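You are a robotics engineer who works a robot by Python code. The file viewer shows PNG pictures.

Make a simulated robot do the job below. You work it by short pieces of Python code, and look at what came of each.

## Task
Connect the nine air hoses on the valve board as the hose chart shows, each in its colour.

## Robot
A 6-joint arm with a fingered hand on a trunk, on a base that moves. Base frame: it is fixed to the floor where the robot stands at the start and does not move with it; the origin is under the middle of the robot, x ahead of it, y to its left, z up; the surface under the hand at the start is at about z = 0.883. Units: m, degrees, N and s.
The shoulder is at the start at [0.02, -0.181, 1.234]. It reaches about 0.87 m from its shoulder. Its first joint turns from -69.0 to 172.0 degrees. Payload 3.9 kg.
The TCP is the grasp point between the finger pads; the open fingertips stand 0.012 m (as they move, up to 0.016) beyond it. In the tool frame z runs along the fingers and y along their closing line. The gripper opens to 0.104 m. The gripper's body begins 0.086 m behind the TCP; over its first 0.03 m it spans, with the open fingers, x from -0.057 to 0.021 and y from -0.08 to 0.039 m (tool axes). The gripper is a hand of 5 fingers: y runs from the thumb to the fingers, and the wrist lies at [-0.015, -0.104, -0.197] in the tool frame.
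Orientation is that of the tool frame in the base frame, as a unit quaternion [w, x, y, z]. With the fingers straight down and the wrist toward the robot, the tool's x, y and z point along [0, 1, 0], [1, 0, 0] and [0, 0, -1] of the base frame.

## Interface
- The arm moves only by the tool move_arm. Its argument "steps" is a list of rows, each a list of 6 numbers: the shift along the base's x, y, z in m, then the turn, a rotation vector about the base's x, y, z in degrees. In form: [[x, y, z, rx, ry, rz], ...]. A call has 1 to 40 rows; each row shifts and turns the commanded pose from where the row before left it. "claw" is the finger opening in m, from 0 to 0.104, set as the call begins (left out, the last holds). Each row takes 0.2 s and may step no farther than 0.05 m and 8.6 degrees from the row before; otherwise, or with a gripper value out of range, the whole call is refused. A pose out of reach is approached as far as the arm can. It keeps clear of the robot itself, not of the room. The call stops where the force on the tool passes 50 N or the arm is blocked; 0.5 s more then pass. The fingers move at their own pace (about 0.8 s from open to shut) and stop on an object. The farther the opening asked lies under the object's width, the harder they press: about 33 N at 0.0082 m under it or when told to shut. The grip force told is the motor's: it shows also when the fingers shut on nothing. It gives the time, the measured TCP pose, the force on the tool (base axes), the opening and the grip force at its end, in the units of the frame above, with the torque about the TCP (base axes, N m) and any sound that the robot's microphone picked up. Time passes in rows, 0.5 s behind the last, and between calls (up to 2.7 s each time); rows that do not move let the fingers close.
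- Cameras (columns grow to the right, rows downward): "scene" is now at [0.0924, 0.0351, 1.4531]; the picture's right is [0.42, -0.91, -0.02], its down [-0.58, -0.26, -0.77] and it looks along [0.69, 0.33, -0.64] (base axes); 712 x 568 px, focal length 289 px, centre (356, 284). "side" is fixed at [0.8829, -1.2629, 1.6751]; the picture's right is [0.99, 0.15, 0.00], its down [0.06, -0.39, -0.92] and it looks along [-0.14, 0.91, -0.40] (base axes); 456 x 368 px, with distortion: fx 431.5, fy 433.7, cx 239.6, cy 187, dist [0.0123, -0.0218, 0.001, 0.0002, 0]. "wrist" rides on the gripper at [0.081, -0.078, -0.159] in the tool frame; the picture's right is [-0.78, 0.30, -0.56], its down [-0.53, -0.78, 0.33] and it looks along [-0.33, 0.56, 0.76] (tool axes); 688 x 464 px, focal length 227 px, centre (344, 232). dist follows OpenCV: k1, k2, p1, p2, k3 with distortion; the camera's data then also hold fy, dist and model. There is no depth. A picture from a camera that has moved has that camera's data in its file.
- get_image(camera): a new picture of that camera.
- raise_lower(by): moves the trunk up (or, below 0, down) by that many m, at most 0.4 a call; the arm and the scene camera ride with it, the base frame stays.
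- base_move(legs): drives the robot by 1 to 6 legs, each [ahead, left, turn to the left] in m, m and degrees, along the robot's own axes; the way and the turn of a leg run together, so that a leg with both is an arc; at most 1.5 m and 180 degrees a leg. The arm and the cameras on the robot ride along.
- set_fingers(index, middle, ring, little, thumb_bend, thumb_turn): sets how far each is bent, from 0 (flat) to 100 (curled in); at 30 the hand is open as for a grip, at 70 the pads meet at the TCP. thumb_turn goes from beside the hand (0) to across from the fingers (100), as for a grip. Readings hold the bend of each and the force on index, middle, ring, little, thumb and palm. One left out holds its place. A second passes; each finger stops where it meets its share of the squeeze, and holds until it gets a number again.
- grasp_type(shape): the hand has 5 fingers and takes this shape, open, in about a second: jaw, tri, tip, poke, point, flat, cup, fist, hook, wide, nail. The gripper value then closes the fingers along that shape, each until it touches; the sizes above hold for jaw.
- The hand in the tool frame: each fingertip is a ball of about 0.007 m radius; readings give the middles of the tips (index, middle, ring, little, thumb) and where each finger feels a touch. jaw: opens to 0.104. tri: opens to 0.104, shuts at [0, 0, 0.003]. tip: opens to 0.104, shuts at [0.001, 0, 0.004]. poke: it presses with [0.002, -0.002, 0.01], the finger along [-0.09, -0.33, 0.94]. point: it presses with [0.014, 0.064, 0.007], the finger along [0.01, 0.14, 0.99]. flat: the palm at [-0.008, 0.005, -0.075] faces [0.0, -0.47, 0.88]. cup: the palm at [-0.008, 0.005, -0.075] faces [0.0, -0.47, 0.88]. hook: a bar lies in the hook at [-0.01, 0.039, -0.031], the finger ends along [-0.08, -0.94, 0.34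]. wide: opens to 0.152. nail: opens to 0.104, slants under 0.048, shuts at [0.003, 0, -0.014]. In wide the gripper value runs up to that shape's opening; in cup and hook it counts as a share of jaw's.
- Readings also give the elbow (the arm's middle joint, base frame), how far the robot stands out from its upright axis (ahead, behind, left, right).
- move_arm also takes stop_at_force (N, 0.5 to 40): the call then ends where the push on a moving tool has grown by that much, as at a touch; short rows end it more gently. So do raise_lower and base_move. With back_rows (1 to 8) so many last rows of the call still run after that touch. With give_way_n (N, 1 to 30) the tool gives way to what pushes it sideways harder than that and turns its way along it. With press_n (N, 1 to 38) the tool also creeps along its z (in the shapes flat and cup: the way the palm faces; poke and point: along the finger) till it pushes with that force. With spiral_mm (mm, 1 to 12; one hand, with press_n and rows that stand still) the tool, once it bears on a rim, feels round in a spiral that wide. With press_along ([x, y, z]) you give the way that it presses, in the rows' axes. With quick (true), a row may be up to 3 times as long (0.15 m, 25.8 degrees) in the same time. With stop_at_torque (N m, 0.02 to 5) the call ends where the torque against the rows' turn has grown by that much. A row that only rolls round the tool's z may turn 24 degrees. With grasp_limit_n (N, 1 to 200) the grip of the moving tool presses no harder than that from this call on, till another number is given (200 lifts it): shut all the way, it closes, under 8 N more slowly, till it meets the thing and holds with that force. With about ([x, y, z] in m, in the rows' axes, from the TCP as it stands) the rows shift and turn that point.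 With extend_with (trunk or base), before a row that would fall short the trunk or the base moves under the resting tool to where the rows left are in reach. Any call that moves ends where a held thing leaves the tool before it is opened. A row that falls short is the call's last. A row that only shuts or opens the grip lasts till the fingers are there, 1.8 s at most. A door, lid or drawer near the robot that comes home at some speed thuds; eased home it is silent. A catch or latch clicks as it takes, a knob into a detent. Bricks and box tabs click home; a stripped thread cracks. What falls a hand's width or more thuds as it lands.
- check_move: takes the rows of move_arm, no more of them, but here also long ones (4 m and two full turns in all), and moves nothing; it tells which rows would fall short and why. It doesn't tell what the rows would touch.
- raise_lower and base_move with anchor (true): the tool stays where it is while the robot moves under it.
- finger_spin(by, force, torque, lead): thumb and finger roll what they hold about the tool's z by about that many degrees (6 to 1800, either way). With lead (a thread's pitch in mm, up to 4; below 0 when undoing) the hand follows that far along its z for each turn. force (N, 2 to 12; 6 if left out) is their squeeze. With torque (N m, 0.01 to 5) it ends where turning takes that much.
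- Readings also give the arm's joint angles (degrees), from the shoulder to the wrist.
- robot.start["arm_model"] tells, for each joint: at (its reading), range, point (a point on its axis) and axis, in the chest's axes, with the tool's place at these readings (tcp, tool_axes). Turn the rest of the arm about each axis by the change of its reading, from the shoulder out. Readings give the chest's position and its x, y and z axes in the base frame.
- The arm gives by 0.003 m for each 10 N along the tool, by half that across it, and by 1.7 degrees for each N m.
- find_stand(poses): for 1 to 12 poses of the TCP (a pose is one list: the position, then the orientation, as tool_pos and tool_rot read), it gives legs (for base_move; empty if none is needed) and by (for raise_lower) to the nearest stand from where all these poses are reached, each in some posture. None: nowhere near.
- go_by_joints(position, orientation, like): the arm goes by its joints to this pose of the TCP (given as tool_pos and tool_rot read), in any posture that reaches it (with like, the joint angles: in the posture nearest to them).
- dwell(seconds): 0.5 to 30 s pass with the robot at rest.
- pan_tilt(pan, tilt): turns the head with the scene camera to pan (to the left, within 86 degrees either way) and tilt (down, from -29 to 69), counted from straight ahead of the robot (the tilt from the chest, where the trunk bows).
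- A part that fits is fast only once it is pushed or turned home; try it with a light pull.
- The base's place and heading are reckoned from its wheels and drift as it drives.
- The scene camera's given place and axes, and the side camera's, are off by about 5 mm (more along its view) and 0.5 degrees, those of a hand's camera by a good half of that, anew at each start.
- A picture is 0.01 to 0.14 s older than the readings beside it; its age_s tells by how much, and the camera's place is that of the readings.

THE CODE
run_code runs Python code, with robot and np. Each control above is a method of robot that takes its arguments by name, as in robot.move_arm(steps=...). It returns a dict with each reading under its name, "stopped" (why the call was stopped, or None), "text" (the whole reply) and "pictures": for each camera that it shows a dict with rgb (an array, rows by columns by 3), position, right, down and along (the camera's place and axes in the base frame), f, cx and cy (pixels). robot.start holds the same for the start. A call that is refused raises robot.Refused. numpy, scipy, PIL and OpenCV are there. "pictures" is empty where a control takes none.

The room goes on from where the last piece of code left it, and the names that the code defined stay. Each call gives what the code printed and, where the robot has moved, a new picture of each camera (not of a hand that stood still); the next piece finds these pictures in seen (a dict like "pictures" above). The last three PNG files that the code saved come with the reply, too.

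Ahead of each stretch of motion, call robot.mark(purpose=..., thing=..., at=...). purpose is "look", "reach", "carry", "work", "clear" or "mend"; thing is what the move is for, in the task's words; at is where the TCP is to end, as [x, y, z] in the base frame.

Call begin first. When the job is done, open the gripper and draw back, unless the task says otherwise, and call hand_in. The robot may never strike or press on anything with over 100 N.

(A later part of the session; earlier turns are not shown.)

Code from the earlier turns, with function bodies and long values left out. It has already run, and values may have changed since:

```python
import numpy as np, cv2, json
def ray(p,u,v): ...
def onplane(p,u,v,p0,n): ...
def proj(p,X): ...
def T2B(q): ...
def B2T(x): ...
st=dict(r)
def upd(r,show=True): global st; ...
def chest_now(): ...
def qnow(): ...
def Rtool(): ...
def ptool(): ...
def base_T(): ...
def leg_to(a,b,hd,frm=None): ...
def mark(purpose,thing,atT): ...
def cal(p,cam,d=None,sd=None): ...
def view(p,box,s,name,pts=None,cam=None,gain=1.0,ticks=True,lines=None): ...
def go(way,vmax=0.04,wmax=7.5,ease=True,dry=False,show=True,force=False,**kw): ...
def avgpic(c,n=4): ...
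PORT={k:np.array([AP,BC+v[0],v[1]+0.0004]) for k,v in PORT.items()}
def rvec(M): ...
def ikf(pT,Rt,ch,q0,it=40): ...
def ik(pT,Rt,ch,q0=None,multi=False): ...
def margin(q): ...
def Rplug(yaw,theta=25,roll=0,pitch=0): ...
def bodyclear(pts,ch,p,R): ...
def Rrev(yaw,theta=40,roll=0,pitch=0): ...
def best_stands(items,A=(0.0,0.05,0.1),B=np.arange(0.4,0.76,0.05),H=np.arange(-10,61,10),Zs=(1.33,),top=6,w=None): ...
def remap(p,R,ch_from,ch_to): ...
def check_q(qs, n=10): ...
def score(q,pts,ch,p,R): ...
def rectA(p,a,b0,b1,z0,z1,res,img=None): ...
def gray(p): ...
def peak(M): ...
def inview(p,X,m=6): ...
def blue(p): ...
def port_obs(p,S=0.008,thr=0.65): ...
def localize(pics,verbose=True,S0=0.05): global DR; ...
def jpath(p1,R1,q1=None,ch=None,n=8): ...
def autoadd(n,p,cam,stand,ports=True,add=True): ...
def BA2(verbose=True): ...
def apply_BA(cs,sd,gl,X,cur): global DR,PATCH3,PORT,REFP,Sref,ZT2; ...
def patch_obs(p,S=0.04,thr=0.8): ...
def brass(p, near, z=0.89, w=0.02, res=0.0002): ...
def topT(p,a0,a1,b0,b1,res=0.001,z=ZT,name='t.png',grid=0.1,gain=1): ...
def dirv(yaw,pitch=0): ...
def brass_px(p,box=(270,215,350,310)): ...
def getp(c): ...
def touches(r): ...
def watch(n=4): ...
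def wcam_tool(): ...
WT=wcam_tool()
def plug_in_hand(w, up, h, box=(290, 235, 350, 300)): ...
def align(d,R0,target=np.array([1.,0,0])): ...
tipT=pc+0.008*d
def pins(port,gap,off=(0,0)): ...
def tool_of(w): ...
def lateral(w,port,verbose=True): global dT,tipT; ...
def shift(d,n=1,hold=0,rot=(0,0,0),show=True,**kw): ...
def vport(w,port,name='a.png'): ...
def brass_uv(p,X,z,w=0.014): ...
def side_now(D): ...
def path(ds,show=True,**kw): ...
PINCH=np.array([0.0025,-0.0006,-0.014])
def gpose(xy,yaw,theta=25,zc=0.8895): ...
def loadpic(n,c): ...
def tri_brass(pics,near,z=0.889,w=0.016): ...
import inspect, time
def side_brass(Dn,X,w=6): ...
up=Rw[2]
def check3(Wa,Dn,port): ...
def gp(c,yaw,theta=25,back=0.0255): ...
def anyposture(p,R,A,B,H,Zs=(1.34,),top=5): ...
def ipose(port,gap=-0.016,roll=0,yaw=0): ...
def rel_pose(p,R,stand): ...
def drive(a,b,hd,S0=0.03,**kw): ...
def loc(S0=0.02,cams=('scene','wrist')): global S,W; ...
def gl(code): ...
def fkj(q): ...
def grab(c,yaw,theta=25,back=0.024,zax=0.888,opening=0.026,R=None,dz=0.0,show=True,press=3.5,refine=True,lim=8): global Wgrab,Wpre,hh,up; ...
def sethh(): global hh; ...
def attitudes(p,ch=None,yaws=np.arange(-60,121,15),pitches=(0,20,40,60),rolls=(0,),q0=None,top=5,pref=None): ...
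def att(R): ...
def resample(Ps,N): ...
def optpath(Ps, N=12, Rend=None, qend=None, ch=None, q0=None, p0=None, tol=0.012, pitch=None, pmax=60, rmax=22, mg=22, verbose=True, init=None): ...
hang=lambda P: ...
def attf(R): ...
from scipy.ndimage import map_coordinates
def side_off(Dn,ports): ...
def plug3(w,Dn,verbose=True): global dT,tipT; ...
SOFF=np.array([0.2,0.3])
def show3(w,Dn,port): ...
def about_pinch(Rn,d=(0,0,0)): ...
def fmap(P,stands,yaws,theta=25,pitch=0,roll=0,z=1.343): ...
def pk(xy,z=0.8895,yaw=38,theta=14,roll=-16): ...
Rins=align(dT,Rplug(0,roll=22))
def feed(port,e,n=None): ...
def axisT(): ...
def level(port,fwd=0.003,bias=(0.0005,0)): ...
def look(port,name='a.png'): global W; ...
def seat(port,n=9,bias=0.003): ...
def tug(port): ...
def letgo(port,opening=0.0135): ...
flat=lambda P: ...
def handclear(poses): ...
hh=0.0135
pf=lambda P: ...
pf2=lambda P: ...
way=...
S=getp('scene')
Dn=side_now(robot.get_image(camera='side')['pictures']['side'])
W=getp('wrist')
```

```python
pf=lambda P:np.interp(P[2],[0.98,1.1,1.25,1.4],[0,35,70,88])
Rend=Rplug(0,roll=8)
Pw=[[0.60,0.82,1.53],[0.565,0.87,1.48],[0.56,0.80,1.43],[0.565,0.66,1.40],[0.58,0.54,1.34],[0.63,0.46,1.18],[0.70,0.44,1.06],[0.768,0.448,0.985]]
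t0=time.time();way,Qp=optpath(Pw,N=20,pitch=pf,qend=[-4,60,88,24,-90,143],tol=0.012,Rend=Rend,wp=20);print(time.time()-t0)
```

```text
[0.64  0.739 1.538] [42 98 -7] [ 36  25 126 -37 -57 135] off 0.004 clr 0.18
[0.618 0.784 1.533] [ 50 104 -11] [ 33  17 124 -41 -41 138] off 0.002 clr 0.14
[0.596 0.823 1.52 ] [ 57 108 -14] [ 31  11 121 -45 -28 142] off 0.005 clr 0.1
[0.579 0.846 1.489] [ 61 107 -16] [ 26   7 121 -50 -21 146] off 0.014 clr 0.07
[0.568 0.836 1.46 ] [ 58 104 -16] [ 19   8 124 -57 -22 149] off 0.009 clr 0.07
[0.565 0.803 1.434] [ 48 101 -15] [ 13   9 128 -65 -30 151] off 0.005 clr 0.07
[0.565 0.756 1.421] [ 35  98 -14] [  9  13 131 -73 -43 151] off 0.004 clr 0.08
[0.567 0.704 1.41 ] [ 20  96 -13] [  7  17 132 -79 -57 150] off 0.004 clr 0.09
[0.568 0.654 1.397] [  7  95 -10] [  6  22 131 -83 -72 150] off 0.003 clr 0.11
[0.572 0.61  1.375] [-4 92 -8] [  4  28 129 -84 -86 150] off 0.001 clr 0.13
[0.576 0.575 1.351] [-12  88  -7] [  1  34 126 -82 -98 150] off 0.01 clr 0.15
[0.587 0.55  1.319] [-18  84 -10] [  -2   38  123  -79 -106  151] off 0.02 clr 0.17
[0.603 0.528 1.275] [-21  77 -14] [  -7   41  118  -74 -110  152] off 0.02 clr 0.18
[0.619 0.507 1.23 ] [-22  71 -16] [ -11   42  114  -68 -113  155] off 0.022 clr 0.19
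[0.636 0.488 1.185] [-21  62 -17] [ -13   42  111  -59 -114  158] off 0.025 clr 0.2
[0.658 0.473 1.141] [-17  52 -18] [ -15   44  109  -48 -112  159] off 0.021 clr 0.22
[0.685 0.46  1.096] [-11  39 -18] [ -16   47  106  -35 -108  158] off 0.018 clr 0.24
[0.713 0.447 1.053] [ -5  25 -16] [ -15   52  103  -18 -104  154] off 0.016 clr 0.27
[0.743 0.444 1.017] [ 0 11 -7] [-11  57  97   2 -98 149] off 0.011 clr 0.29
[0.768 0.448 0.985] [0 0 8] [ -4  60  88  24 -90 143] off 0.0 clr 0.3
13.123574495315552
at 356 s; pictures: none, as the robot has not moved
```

```python
pf=lambda P:np.interp(P[2],[0.98,1.1,1.25,1.4],[0,25,50,80])
Pw=[[0.60,0.82,1.53],[0.565,0.87,1.48],[0.56,0.80,1.43],[0.57,0.68,1.40],[0.61,0.57,1.35],[0.68,0.49,1.20],[0.73,0.455,1.06],[0.768,0.448,0.985]]
way,Qp=optpath(Pw,N=20,pitch=pf,qend=[-4,60,88,24,-90,143],tol=0.012,Rend=Rend,wp=35,pmax=92,init=Qp,mg=26)
if Qp[:,4].min()>-110 and Qp[:,4].max()<-22:
    r=go(way[:4],vmax=0.03,ease=30)
    S=getp('scene');Dn=side_now(robot.get_image(camera='side')['pictures']['side'])
    view(S,(230,150,450,390),4,'a.png',gain=1.3);view(Dn,(170,20,300,190),6,'b.png',gain=1.1)
```

```text
[0.642 0.739 1.539] [43 91 -9] [ 38  27 129 -29 -64 124] off 0.006 clr 0.19
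[0.622 0.784 1.535] [ 52  92 -13] [ 37  20 130 -24 -55 118] off 0.006 clr 0.16
[0.604 0.823 1.522] [ 60  94 -16] [ 35  14 130 -19 -46 113] off 0.008 clr 0.13
[0.59  0.845 1.49 ] [ 64  95 -16] [ 29   9 130 -18 -38 112] off 0.018 clr 0.09
[0.581 0.838 1.46 ] [ 62  95 -16] [ 22   8 131 -25 -34 115] off 0.022 clr 0.07
[0.574 0.809 1.438] [ 55  93 -16] [ 16   9 134 -39 -35 123] off 0.013 clr 0.07
[0.573 0.768 1.423] [ 41  92 -15] [ 12  10 135 -55 -42 131] off 0.01 clr 0.07
[0.576 0.72  1.411] [ 26  91 -15] [ 10  14 134 -70 -54 138] off 0.009 clr 0.09
[0.58  0.672 1.397] [ 10  90 -13] [  9  19 131 -79 -67 142] off 0.007 clr 0.1
[0.59  0.63  1.377] [ -2  88 -11] [  7  25 127 -82 -81 145] off 0.002 clr 0.13
[0.603 0.595 1.357] [-11  86 -11] [  6  32 123 -81 -92 146] off 0.008 clr 0.15
[0.622 0.57  1.326] [-15  81 -13] [  3  36 118 -77 -99 147] off 0.013 clr 0.17
[0.644 0.549 1.286] [-17  75 -15] [   0   39  114  -71 -103  149] off 0.014 clr 0.19
[0.664 0.529 1.245] [-17  67 -16] [  -3   41  111  -64 -105  151] off 0.016 clr 0.2
[0.684 0.51  1.204] [-15  59 -17] [  -5   43  108  -55 -106  153] off 0.019 clr 0.22
[0.703 0.495 1.158] [-10  49 -17] [  -8   46  107  -44 -105  153] off 0.018 clr 0.23
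[0.721 0.48  1.111] [ -5  37 -18] [ -11   49  105  -31 -103  152] off 0.017 clr 0.25
[0.738 0.463 1.066] [  1  23 -15] [-12  54 102 -16 -99 149] off 0.015 clr 0.28
[0.756 0.452 1.023] [ 3 11 -7] [ -9  58  96   3 -95 146] off 0.011 clr 0.29
[0.768 0.448 0.985] [0 0 8] [ -4  60  88  24 -90 143] off 0.0 clr 0.3
rows 10 err 0.0 qmin [ 29.   9. 127. -32. -72. 112.] qmax [ 39.  32. 130. -18. -38. 130.] qend [ 29.   9. 130. -18. -38. 112.] step 5.0 elbow minz 1.069 wrist max a,b 0.462 0.729
    hand a<=0.673 (end 0.639) z>=1.379 b<=0.855 | cam a<=0.470
t 363.2 stop None T [0.5919 0.8464 1.4906] F [ 0.3154  0.0235 -0.5   ] M [ 0.0145 -0.0243 -0.01  ] gap 0.0068 gf 3.7 ff [3.7, 0.0, 0.1, 0.1, 3.8, 0.0] q [29.2, 8.6, 0.0, 130.6, -17.4, -38.9, 110.4]
{'touch': [[0.004, 0.0037, -0.0136], None, None, None, [0.0031, -0.0086, -0.015]], "joints allow a turn about the tool's z of": [60.0, -10.0]}
at 365 s; pictures: scene, wrist, side, a.png, b.png
```

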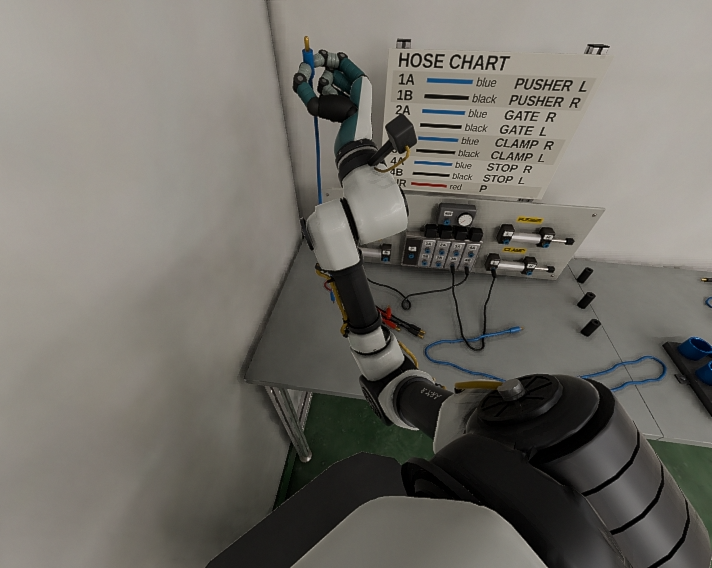

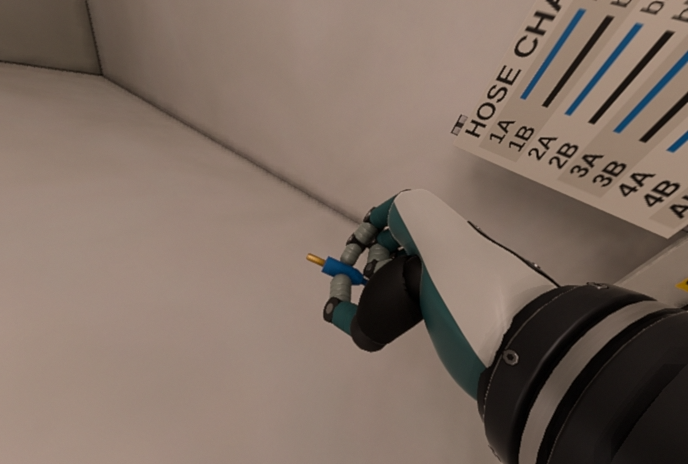

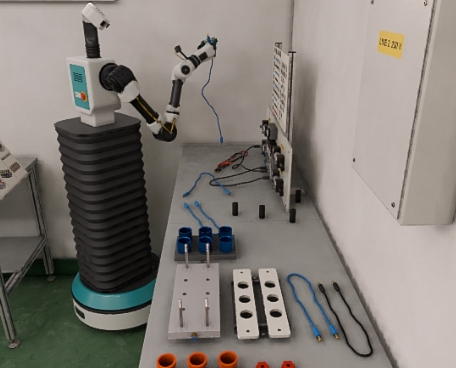

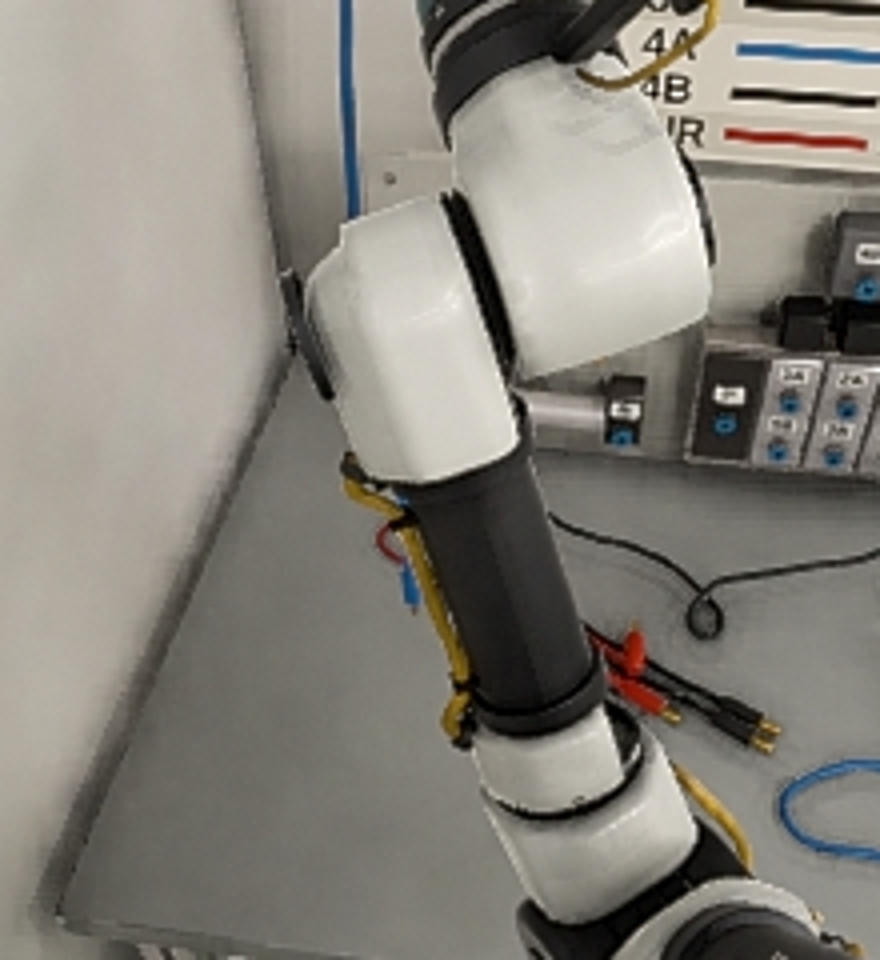

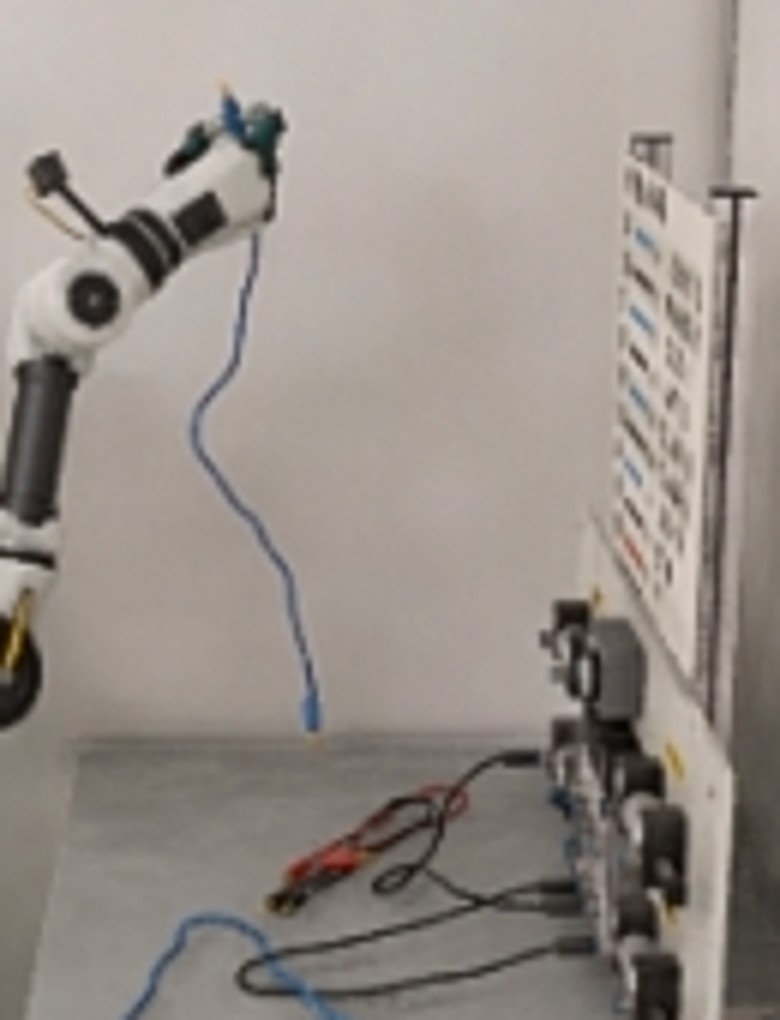

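```python
a0,b0,h0=base_T()
r=upd(robot.base_move(legs=[leg_to(a0-0.06,b0,h0)]),False);S=getp('scene');localize([S],S0=0.02)
Pw=[[0.52,0.845,1.44],[0.515,0.78,1.405],[0.525,0.67,1.37],[0.58,0.57,1.31],[0.67,0.49,1.18],[0.73,0.455,1.06],[0.768,0.448,0.985]]
way,Qp=optpath(Pw,N=17,pitch=pf,qend=[5,55,70,20,-85,135],tol=0.012,Rend=Rend,wp=35,pmax=92,init=Qp[3:],mg=26)
if Qp[:,4].min()>-110 and Qp[:,4].max()<-22:
    r=go(way,vmax=0.045,ease=20)
    W=getp('wrist');S=getp('scene');Dn=side_now(avgpic('side',8));localize([W,S],S0=0.008)
    print(brass_px(W,(290,235,350,300)),side_off(Dn,['3B','CL']))
    print(plug3(W,Dn)-PORT['4A']);show3(W,Dn,'4A')
    topT(S,0.40,0.9,0.25,1.0,res=0.0007,z=0.887,name='t.png',grid=0.05,gain=1.5)
```

```text
drift [-27.1  -1. ] -2.01 n 26 rms 0.09 base [-0.008  0.711 42.692]
[0.532 0.834 1.447] [ 59  93 -15] [ 21   8 130 -31 -34 120] off 0.015 clr 0.07
[0.525 0.809 1.423] [ 51  92 -16] [ 15   9 131 -46 -35 129] off 0.008 clr 0.07
[0.523 0.773 1.404] [ 40  90 -15] [ 11  10 132 -61 -42 137] off 0.008 clr 0.07
[0.525 0.73  1.389] [ 26  89 -14] [  8  13 131 -72 -53 142] off 0.006 clr 0.08
[0.529 0.686 1.375] [ 13  88 -13] [  7  17 129 -79 -65 145] off 0.005 clr 0.1
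[0.539 0.647 1.356] [  3  86 -12] [  6  22 126 -81 -77 146] off 0.002 clr 0.12
[0.556 0.614 1.335] [ -4  82 -12] [  4  28 122 -79 -87 147] off 0.002 clr 0.14
[0.577 0.585 1.313] [-10  78 -14] [  3  34 118 -74 -94 147] off 0.009 clr 0.17
[0.601 0.563 1.283] [-12  72 -15] [  1  38 114 -68 -99 148] off 0.01 clr 0.19
[0.626 0.543 1.249] [-12  65 -16] [   0   41  110  -61 -101  150] off 0.011 clr 0.21
[0.651 0.522 1.215] [-11  58 -16] [  -1   43  106  -53 -101  151] off 0.012 clr 0.23
[0.675 0.502 1.181] [-10  50 -17] [  -1   45  101  -44 -100  151] off 0.013 clr 0.24
[0.695 0.486 1.142] [ -7  41 -16] [ -1  47  97 -36 -98 150] off 0.01 clr 0.26
[0.714 0.471 1.103] [ -4  31 -15] [  0  48  93 -27 -96 146] off 0.008 clr 0.26
[0.734 0.457 1.063] [ -2  20 -12] [  4  48  86 -16 -93 140] off 0.007 clr 0.26
[0.753 0.45  1.023] [ 0  9 -3] [ 11  48  76  -4 -90 133] off 0.006 clr 0.26
[0.768 0.448 0.985] [0 0 8] [ 20  49  64   9 -85 125] off 0.0 clr 0.26
rows 25 err 0.0 qmin [  -1.    9.   64.  -80. -101.  114.] qmax [ 27.  49. 131.   9. -35. 151.] qend [ 20.  49.  64.   9. -85. 125.] step 13.0 elbow minz 1.027 wrist max a,b 0.671 0.727
    hand a<=0.774 (end 0.774) z>=0.990 b<=0.852 | cam a<=0.790
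t 376.9 stop None T [0.7651 0.4487 0.9832] F [ 0.   0.  -0.1] M [ 0.0097 -0.0025  0.    ] gap 0.0063 gf 4.3 ff [4.8, 0.0, 0.1, 0.1, 4.8, 0.0] q [17.0, 49.7, 0.0, 67.7, 10.1, -86.4, 126.5]
{'touch': [[0.0036, 0.0054, -0.0141], None, None, None, [0.003, -0.0087, -0.0151]], "joints allow a turn about the tool's z of": [40.0, -80.0]}
drift [-26.3  -1.9] -1.94 n 38 rms 0.22 base [-0.008  0.71  42.759]
(array([316.6, 259.7]), np.float64(24.2), array([ 6.5, 17.7])) [0.3  0.31]
brass(tool) [ 0.0273 -0.0042 -0.0073] L 0.0254 tri err [0.0015, 0.0015] q 21.0 inplane off 4.4 world yaw,pitch [ 2.  12.4]
[-0.048   0.0015  0.0154]
at 377 s; pictures: scene, wrist, side, a.png, t.png
```

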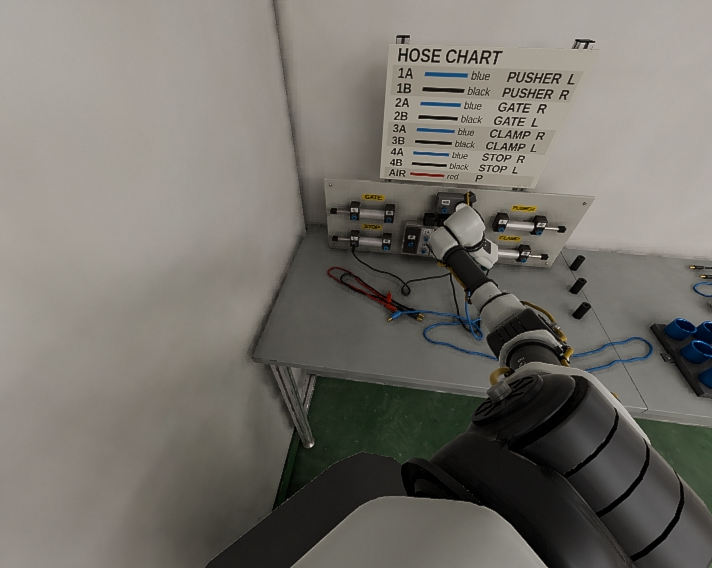

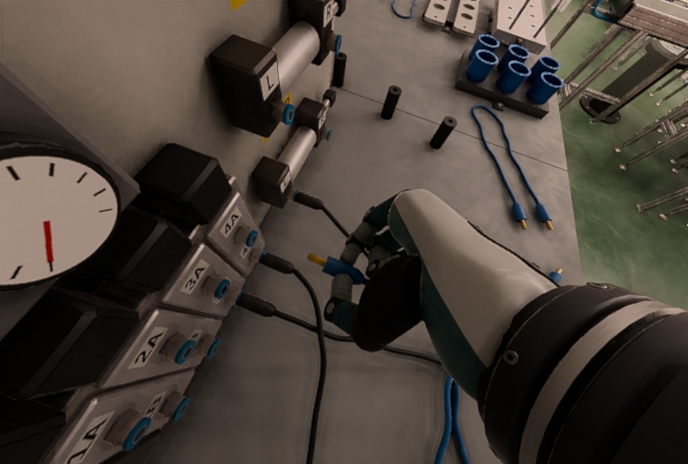

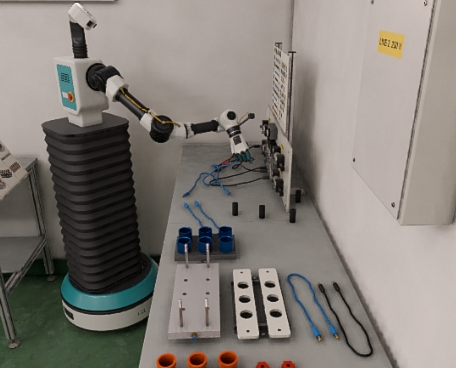

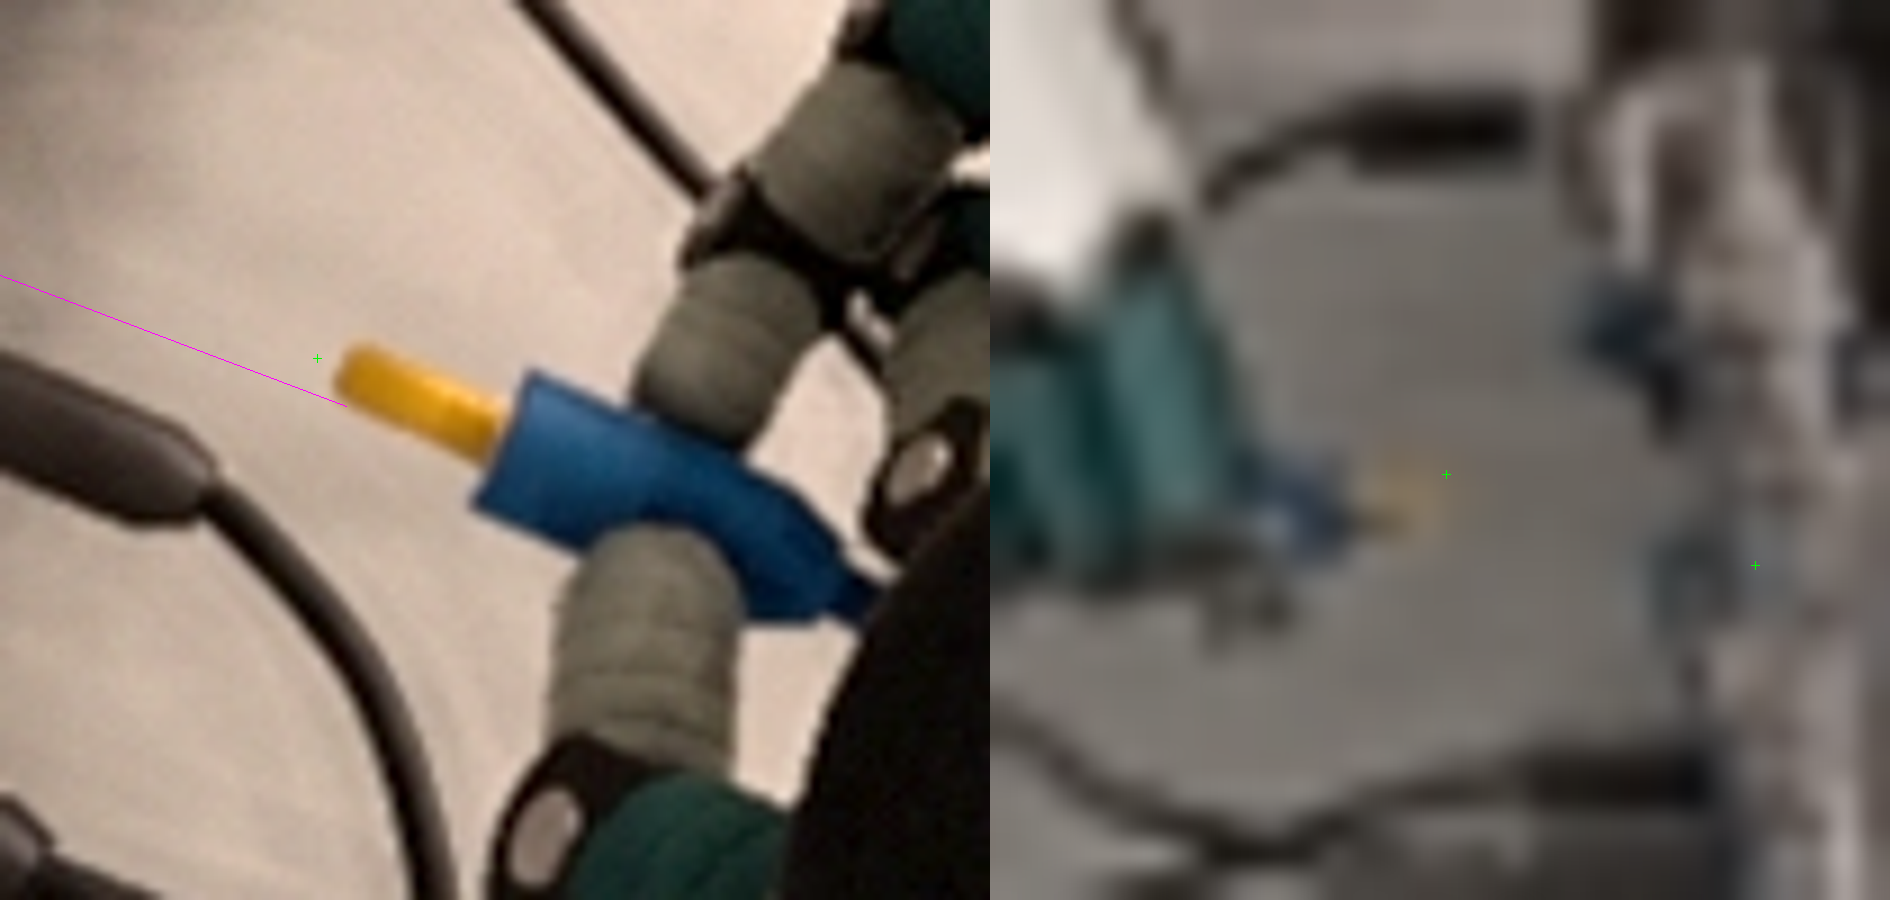

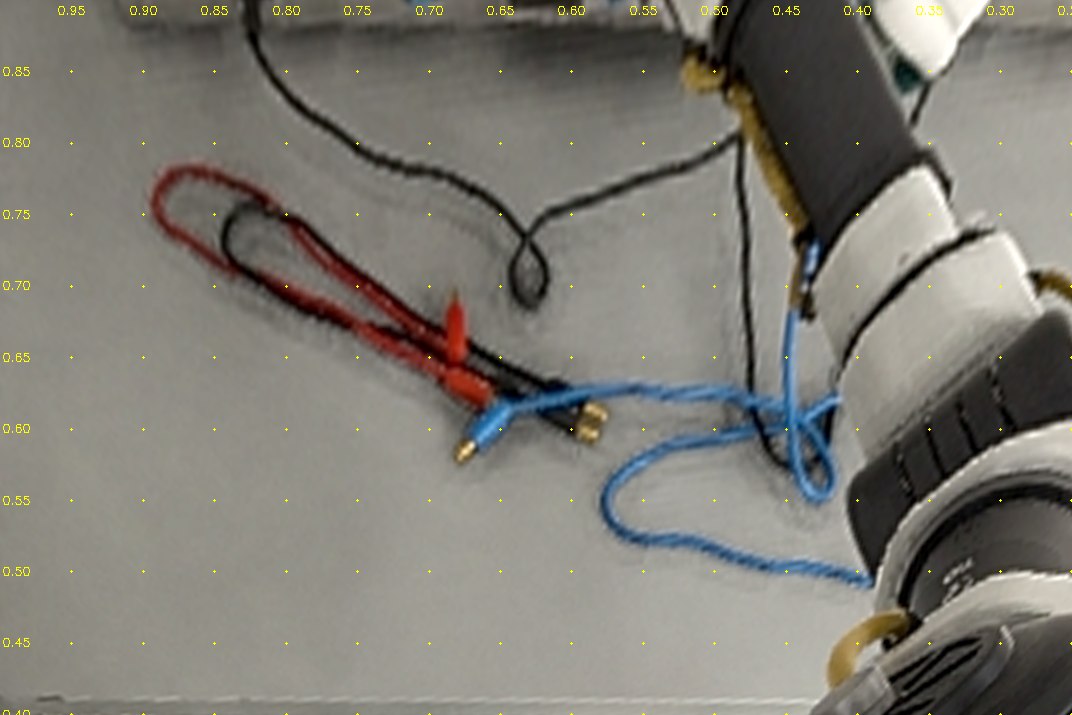

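```python
def approach(port,R,gap=0.010,via=0.028,sideports=('3B','CL'),tri3=True):
    global Rins,W,Dn
    Rins=R;way=[(pins(port,gap),Rins)]
    if PORT[port][0]-(ptool()+Rtool()@tipT)[0]>via+0.01: way=[(pins(port,via),Rins)]+way
    r=go(way,vmax=0.02,show=False);r=path([[0,0,0]],show=False)
    W=cal(avgpic('wrist',2),'wrist');Dn=side_now(avgpic('side',12))
    e0=lateral(W,port);print('side off',side_off(Dn,sideports))
    if tri3: e=plug3(W,Dn)-PORT[port];print('3D tip-port',(e*1000).round(1))
    else: e=e0
    show3(W,Dn,port);return e
e=approach('4A',Rplug(-1,roll=8,pitch=-2))
```

```text
tip-port mm [-8.7 -4.6 -5.9] yaw,pitch [-5.2 -2.6] tipT [ 0.0313 -0.0014 -0.0003] [ 6.4 17.6]
side off [0.25 0.22]
brass(tool) [ 0.0294 -0.0025 -0.0039] L 0.0285 tri err [0.005, 0.005] q 10.0 inplane off 3.0 world yaw,pitch [-2.1  3.7]
3D tip-port [-3.8 -4.1 -2.6]
at 379 s; pictures: scene, wrist, side, a.png
```

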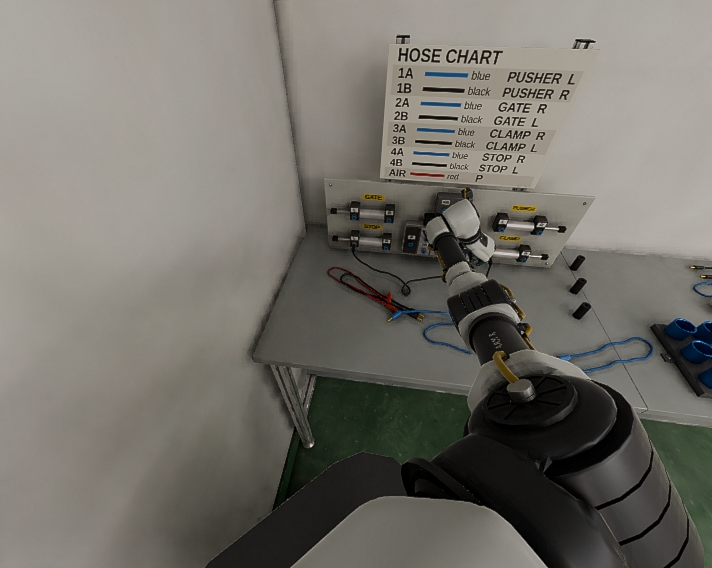

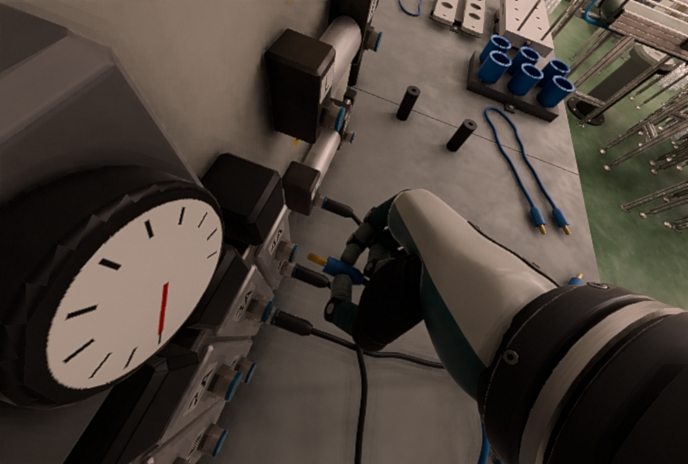

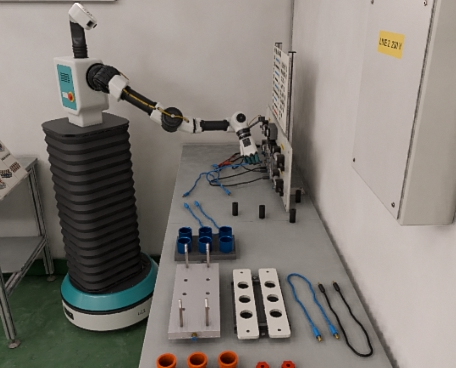

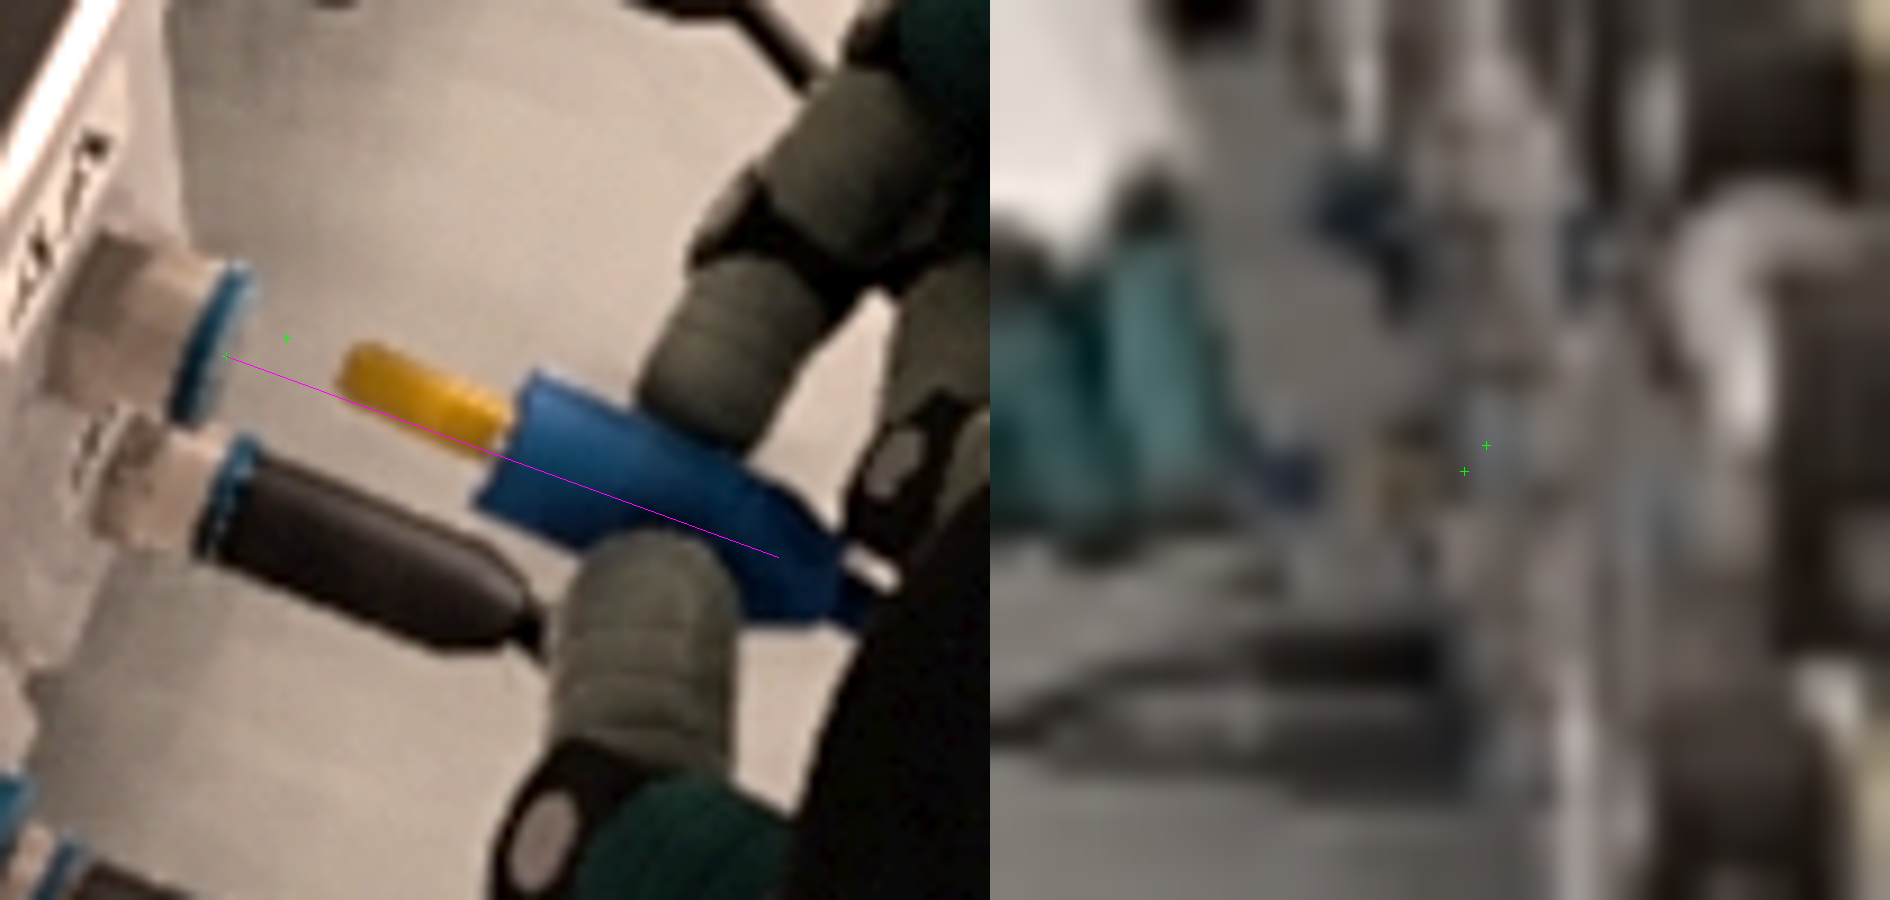

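```python
def brass_full(w,box=(290,235,350,300)):
    c,ang,sz=brass_px(w,box);e=np.array([np.cos(np.radians(ang)),np.sin(np.radians(ang))])
    if ang>90: e=-e
    return c+e*(19.8-sz[1])/2,e,sz
def plug3(w,Dn,verbose=True,prior=None,span=0.012):
    global tipT,dT,pitchT
    p,R=tool_of(w);c,e,sz=brass_full(w)
    t=[x for x in (st['touch'][0],st['touch'][4]) if x is not None];pin=np.mean(t,0) if len(t)==2 else PINCH.copy();pin=pin+up*(hh-pin@up)
    o,dr=ray(WT,*c);x0=onplane(WT,c[0],c[1],up*(hh+(0.005 if prior is None else prior)),up)
    n=np.cross(ray(WT,*(c-5*e))[1],ray(WT,*(c+5*e))[1]);n/=np.linalg.norm(n)
    def dirof(xt):
        d=xt-pin;d=d/np.linalg.norm(d);d=d-n*(d@n)*0.6;return d/np.linalg.norm(d)
    xt=x0;q=None
    if Dn is not None:
        a=Dn['rgb'].astype(float);m=a[...,0]-a[...,2]-0.12*a.mean(2)-np.maximum(a[...,0]-1.35*a[...,1],0)*2
        ss=np.linspace(-span,span,49);v=[]
        for s in ss:
            x=x0-dr*s;d=dirof(x);u=np.array([proj(Dn,T2B(p+R@(x+d*l)))+SOFF for l in (-0.003,0,0.003)])
            v.append(map_coordinates(m,[u[:,1]-0.5,u[:,0]-0.5],order=1).mean())
        v=np.array(v);b=np.percentile(v,20);q=v.max()-b;wt=np.clip(v-b-0.4*q,0,None);xt=x0-dr*(wt@ss/wt.sum())
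    dT=dirof(xt);tipT=xt+0.0075*dT;vv=R@dT;pitchT=np.degrees(np.arcsin(dT@up))
    if verbose: print('brass(tool)',xt.round(4),'L',round(np.linalg.norm(xt-pin),4),'q',q and round(q,1),'in-hand pitch',round(pitchT,1),'world yaw,pitch',np.degrees([np.arctan2(vv[1],vv[0]),np.arcsin(vv[2])]).round(1))
    return p+R@tipT
e=plug3(W,Dn)-PORT['4A'];print((e*1000).round(1))
```

```text
brass(tool) [ 0.0242 -0.0034 -0.0067] L 0.0227 q 7.0 in-hand pitch 8.2 world yaw,pitch [-0.7  6.3]
[-10.2  -3.   -1.7]
at 379 s; pictures: none, as the robot has not moved
```

```python
e[1]=-0.0027;e[2]=-0.0012
mark('work','push blue hose plug into 4A',pins('4A',-0.016))
x=feed('4A',e);b=look('4A','b.png')
if x[0]>-0.0005:
    level('4A');look('4A')
```

```text
feed: stop True tip-port [ 3.4  0.3 -1.6] F [-0.4 -1.   0.3]
brass (array([319.7, 261.7]), np.float64(23.8), array([ 6.2, 12.5]))
level [3.  2.1 4.7] stop False F [-4.3 -1.2 -1.2] [[0.0037, 0.0054, -0.0141], None, None, None, [0.0021, -0.008, -0.0141]]
brass (array([321.6, 261.5]), np.float64(24.4), array([ 5.9, 11.3]))
at 383 s; pictures: scene, wrist, side, b.png, a.png
```

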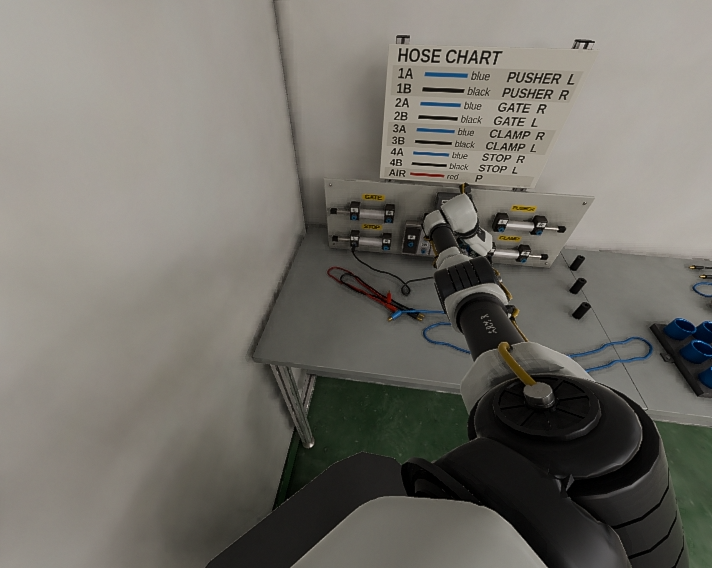

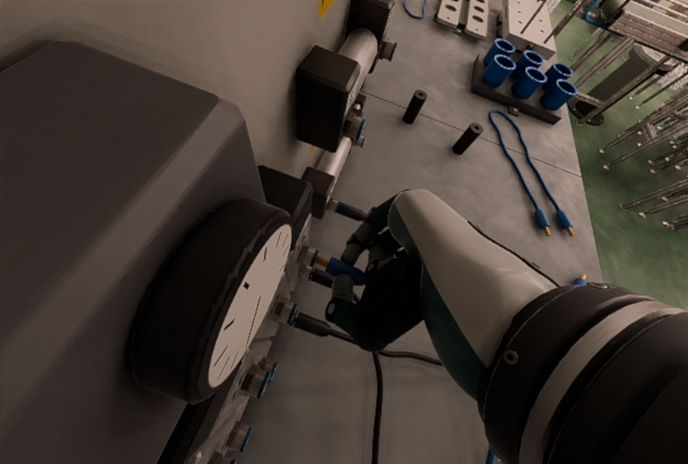

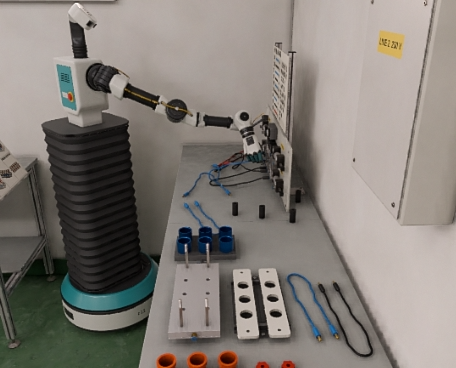

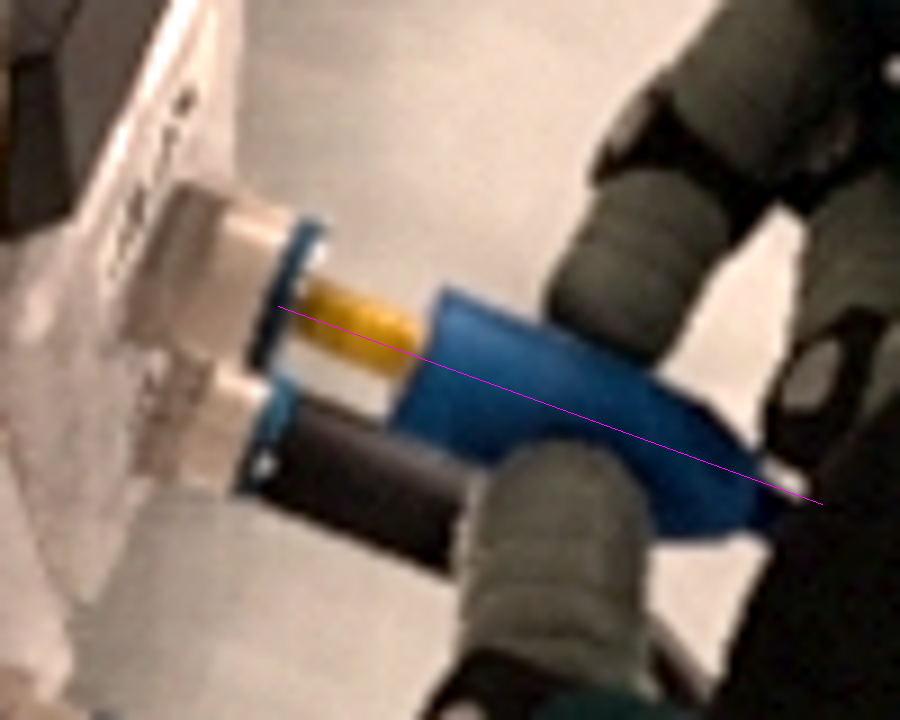

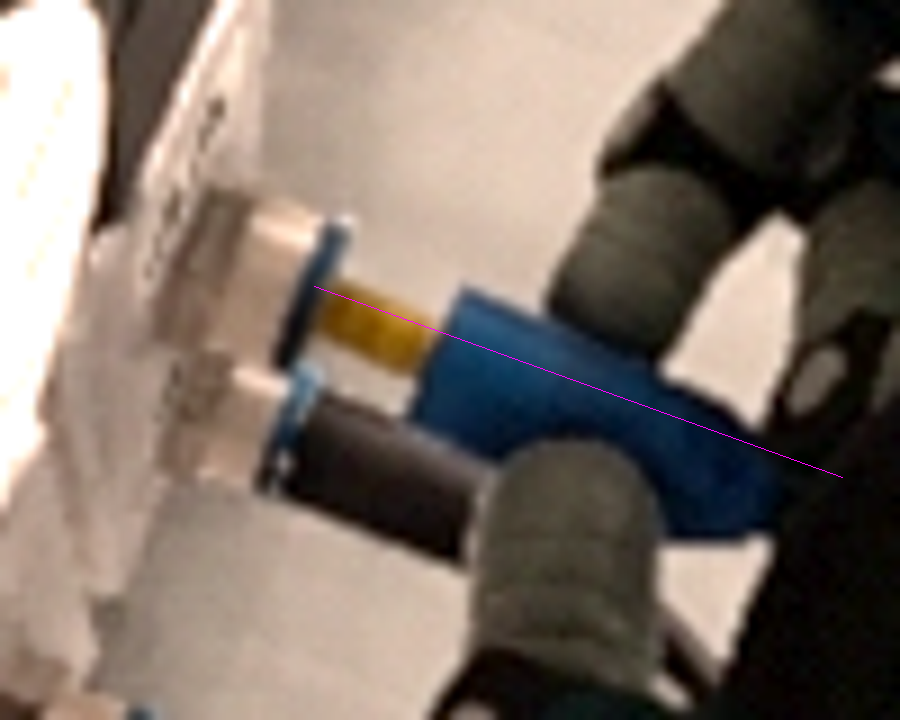

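```python
print(B2T(W['position']),qnow())
if seat('4A'): tug('4A')
```

```text
[0.8336 0.5026 1.1644] [ 48.9  41.1  24.9  -8.8 -69.6 115.3]
grip [21.7, 0.1, 0.0, 0.0, 19.9, 0.0] [[0.0043, 0.005, -0.0134], None, None, None, [0.0037, -0.0083, -0.0133]] [-3.3 -2.2 -2.3]
t 385.1 stop None T [0.8246 0.4495 0.9753] F [-8.3751 -4.1806 -1.7   ] M [ 0.0411 -0.0825 -0.01  ] gap 0.0048 gf 22.2 ff [23.3, 0.0, 0.1, 0.0, 20.1, 0.2] q [54.3, 40.5, 0.0, 16.6, -12.1, -65.3, 115.1]
{'touch': [[0.0044, 0.0044, -0.0132], None, None, None, [0.003, -0.0087, -0.0133]], 'out of reach, approached as far as the arm can': 'row 4 (row 4: the arm is stretched; short by 0.005 m and 0.0 degrees)', "joints allow a turn about the tool's z of": [0.0, -90.0]}
brass (array([324.5, 261.9]), np.float64(31.6), array([5.5, 6.8]))
at 385 s; pictures: scene, wrist, side, a.png
```

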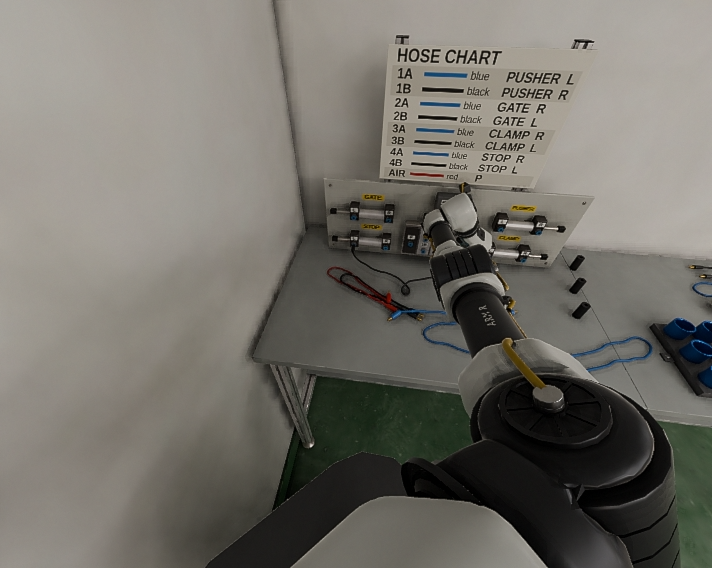

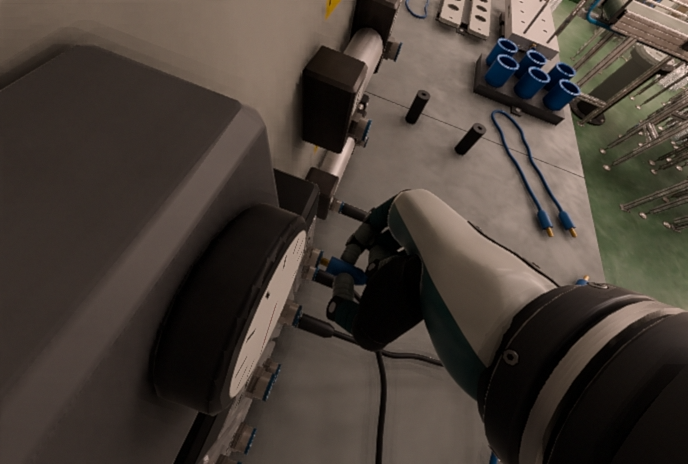

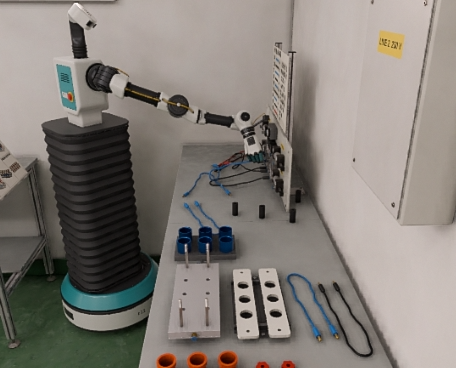

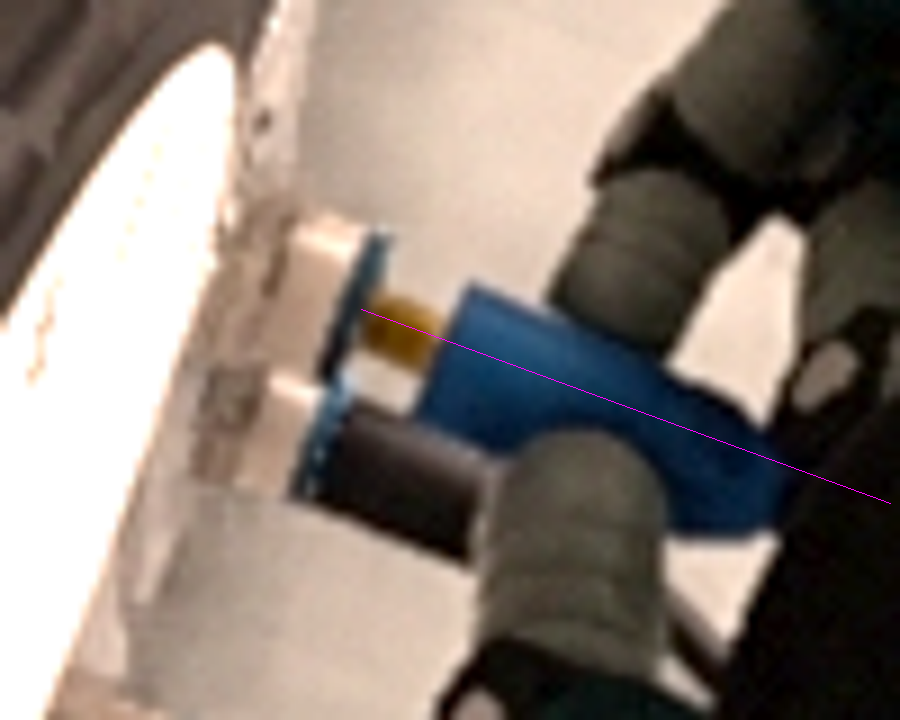

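```python
Rn=Rplug(1,roll=8,pitch=8)
pn,_=about_pinch(Rn,(0.0,-0.0005,0));q_,e_,_=ikf(pn+[0.018,0,0],Rn,chest_now(),qnow());print(q_.round(),e_)
r=go([(pn,Rn)],wmax=3,grasp_limit_n=8,claw=0)
if seat('4A',n=8): tug('4A')
```

```text
[ 45.  41.  27. -10. -59. 122.] 6.636255427805695e-05
rows 5 err 0.0 qmin [ 33.  41.  17. -12. -68. 116.] qmax [ 53.  43.  42.  -4. -64. 124.] qend [ 33.  43.  42.  -4. -67. 124.] step 12.0 elbow minz 1.155 wrist max a,b 0.733 0.53
    hand a<=0.832 (end 0.832) z>=0.974 b<=0.499 | cam a<=0.852
t 386.3 stop None T [0.8268 0.449  0.9757] F [-2.021  -4.3377 -2.9   ] M [0.0922 0.0386 0.    ] gap 0.0052 gf 8.6 ff [12.7, 0.0, 0.0, 0.0, 6.5, 0.0] q [31.9, 43.4, 0.0, 45.5, -3.5, -68.9, 123.8]
{'touch': [[0.0048, 0.0062, -0.0117], None, None, None, [0.0028, -0.0073, -0.0137]], "joints allow a turn about the tool's z of": [20.0, -80.0]}
grip [22.5, 0.0, 0.0, 0.0, 15.8, 0.0] [[0.0052, 0.0057, -0.011], None, None, None, [0.0053, -0.0068, -0.0106]] [-0.9 -3.7 -3.1]
t 388.9 stop None T [0.8345 0.4496 0.9745] F [-19.17    -5.2766  -3.3   ] M [ 0.0821 -0.2063 -0.12  ] gap 0.0056 gf 22.4 ff [26.7, 0.0, 0.0, 0.0, 19.5, 0.0] q [39.7, 41.6, 0.0, 33.9, -7.9, -63.4, 122.2]
{'touch': [[0.0044, 0.0054, -0.0118], None, None, None, [0.0026, -0.0076, -0.0129]], "joints allow a turn about the tool's z of": [10.0, -110.0], 'heard': 'snap'}
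brass None
pull [ 5.4 -4.9 -2.8] back [-0.0133 -0.0026 -0.0013]
brass (array([312.9, 240.2]), np.float64(90.0), array([0. , 0.6]))
at 390 s; pictures: scene, wrist, side, a.png, b.png
```

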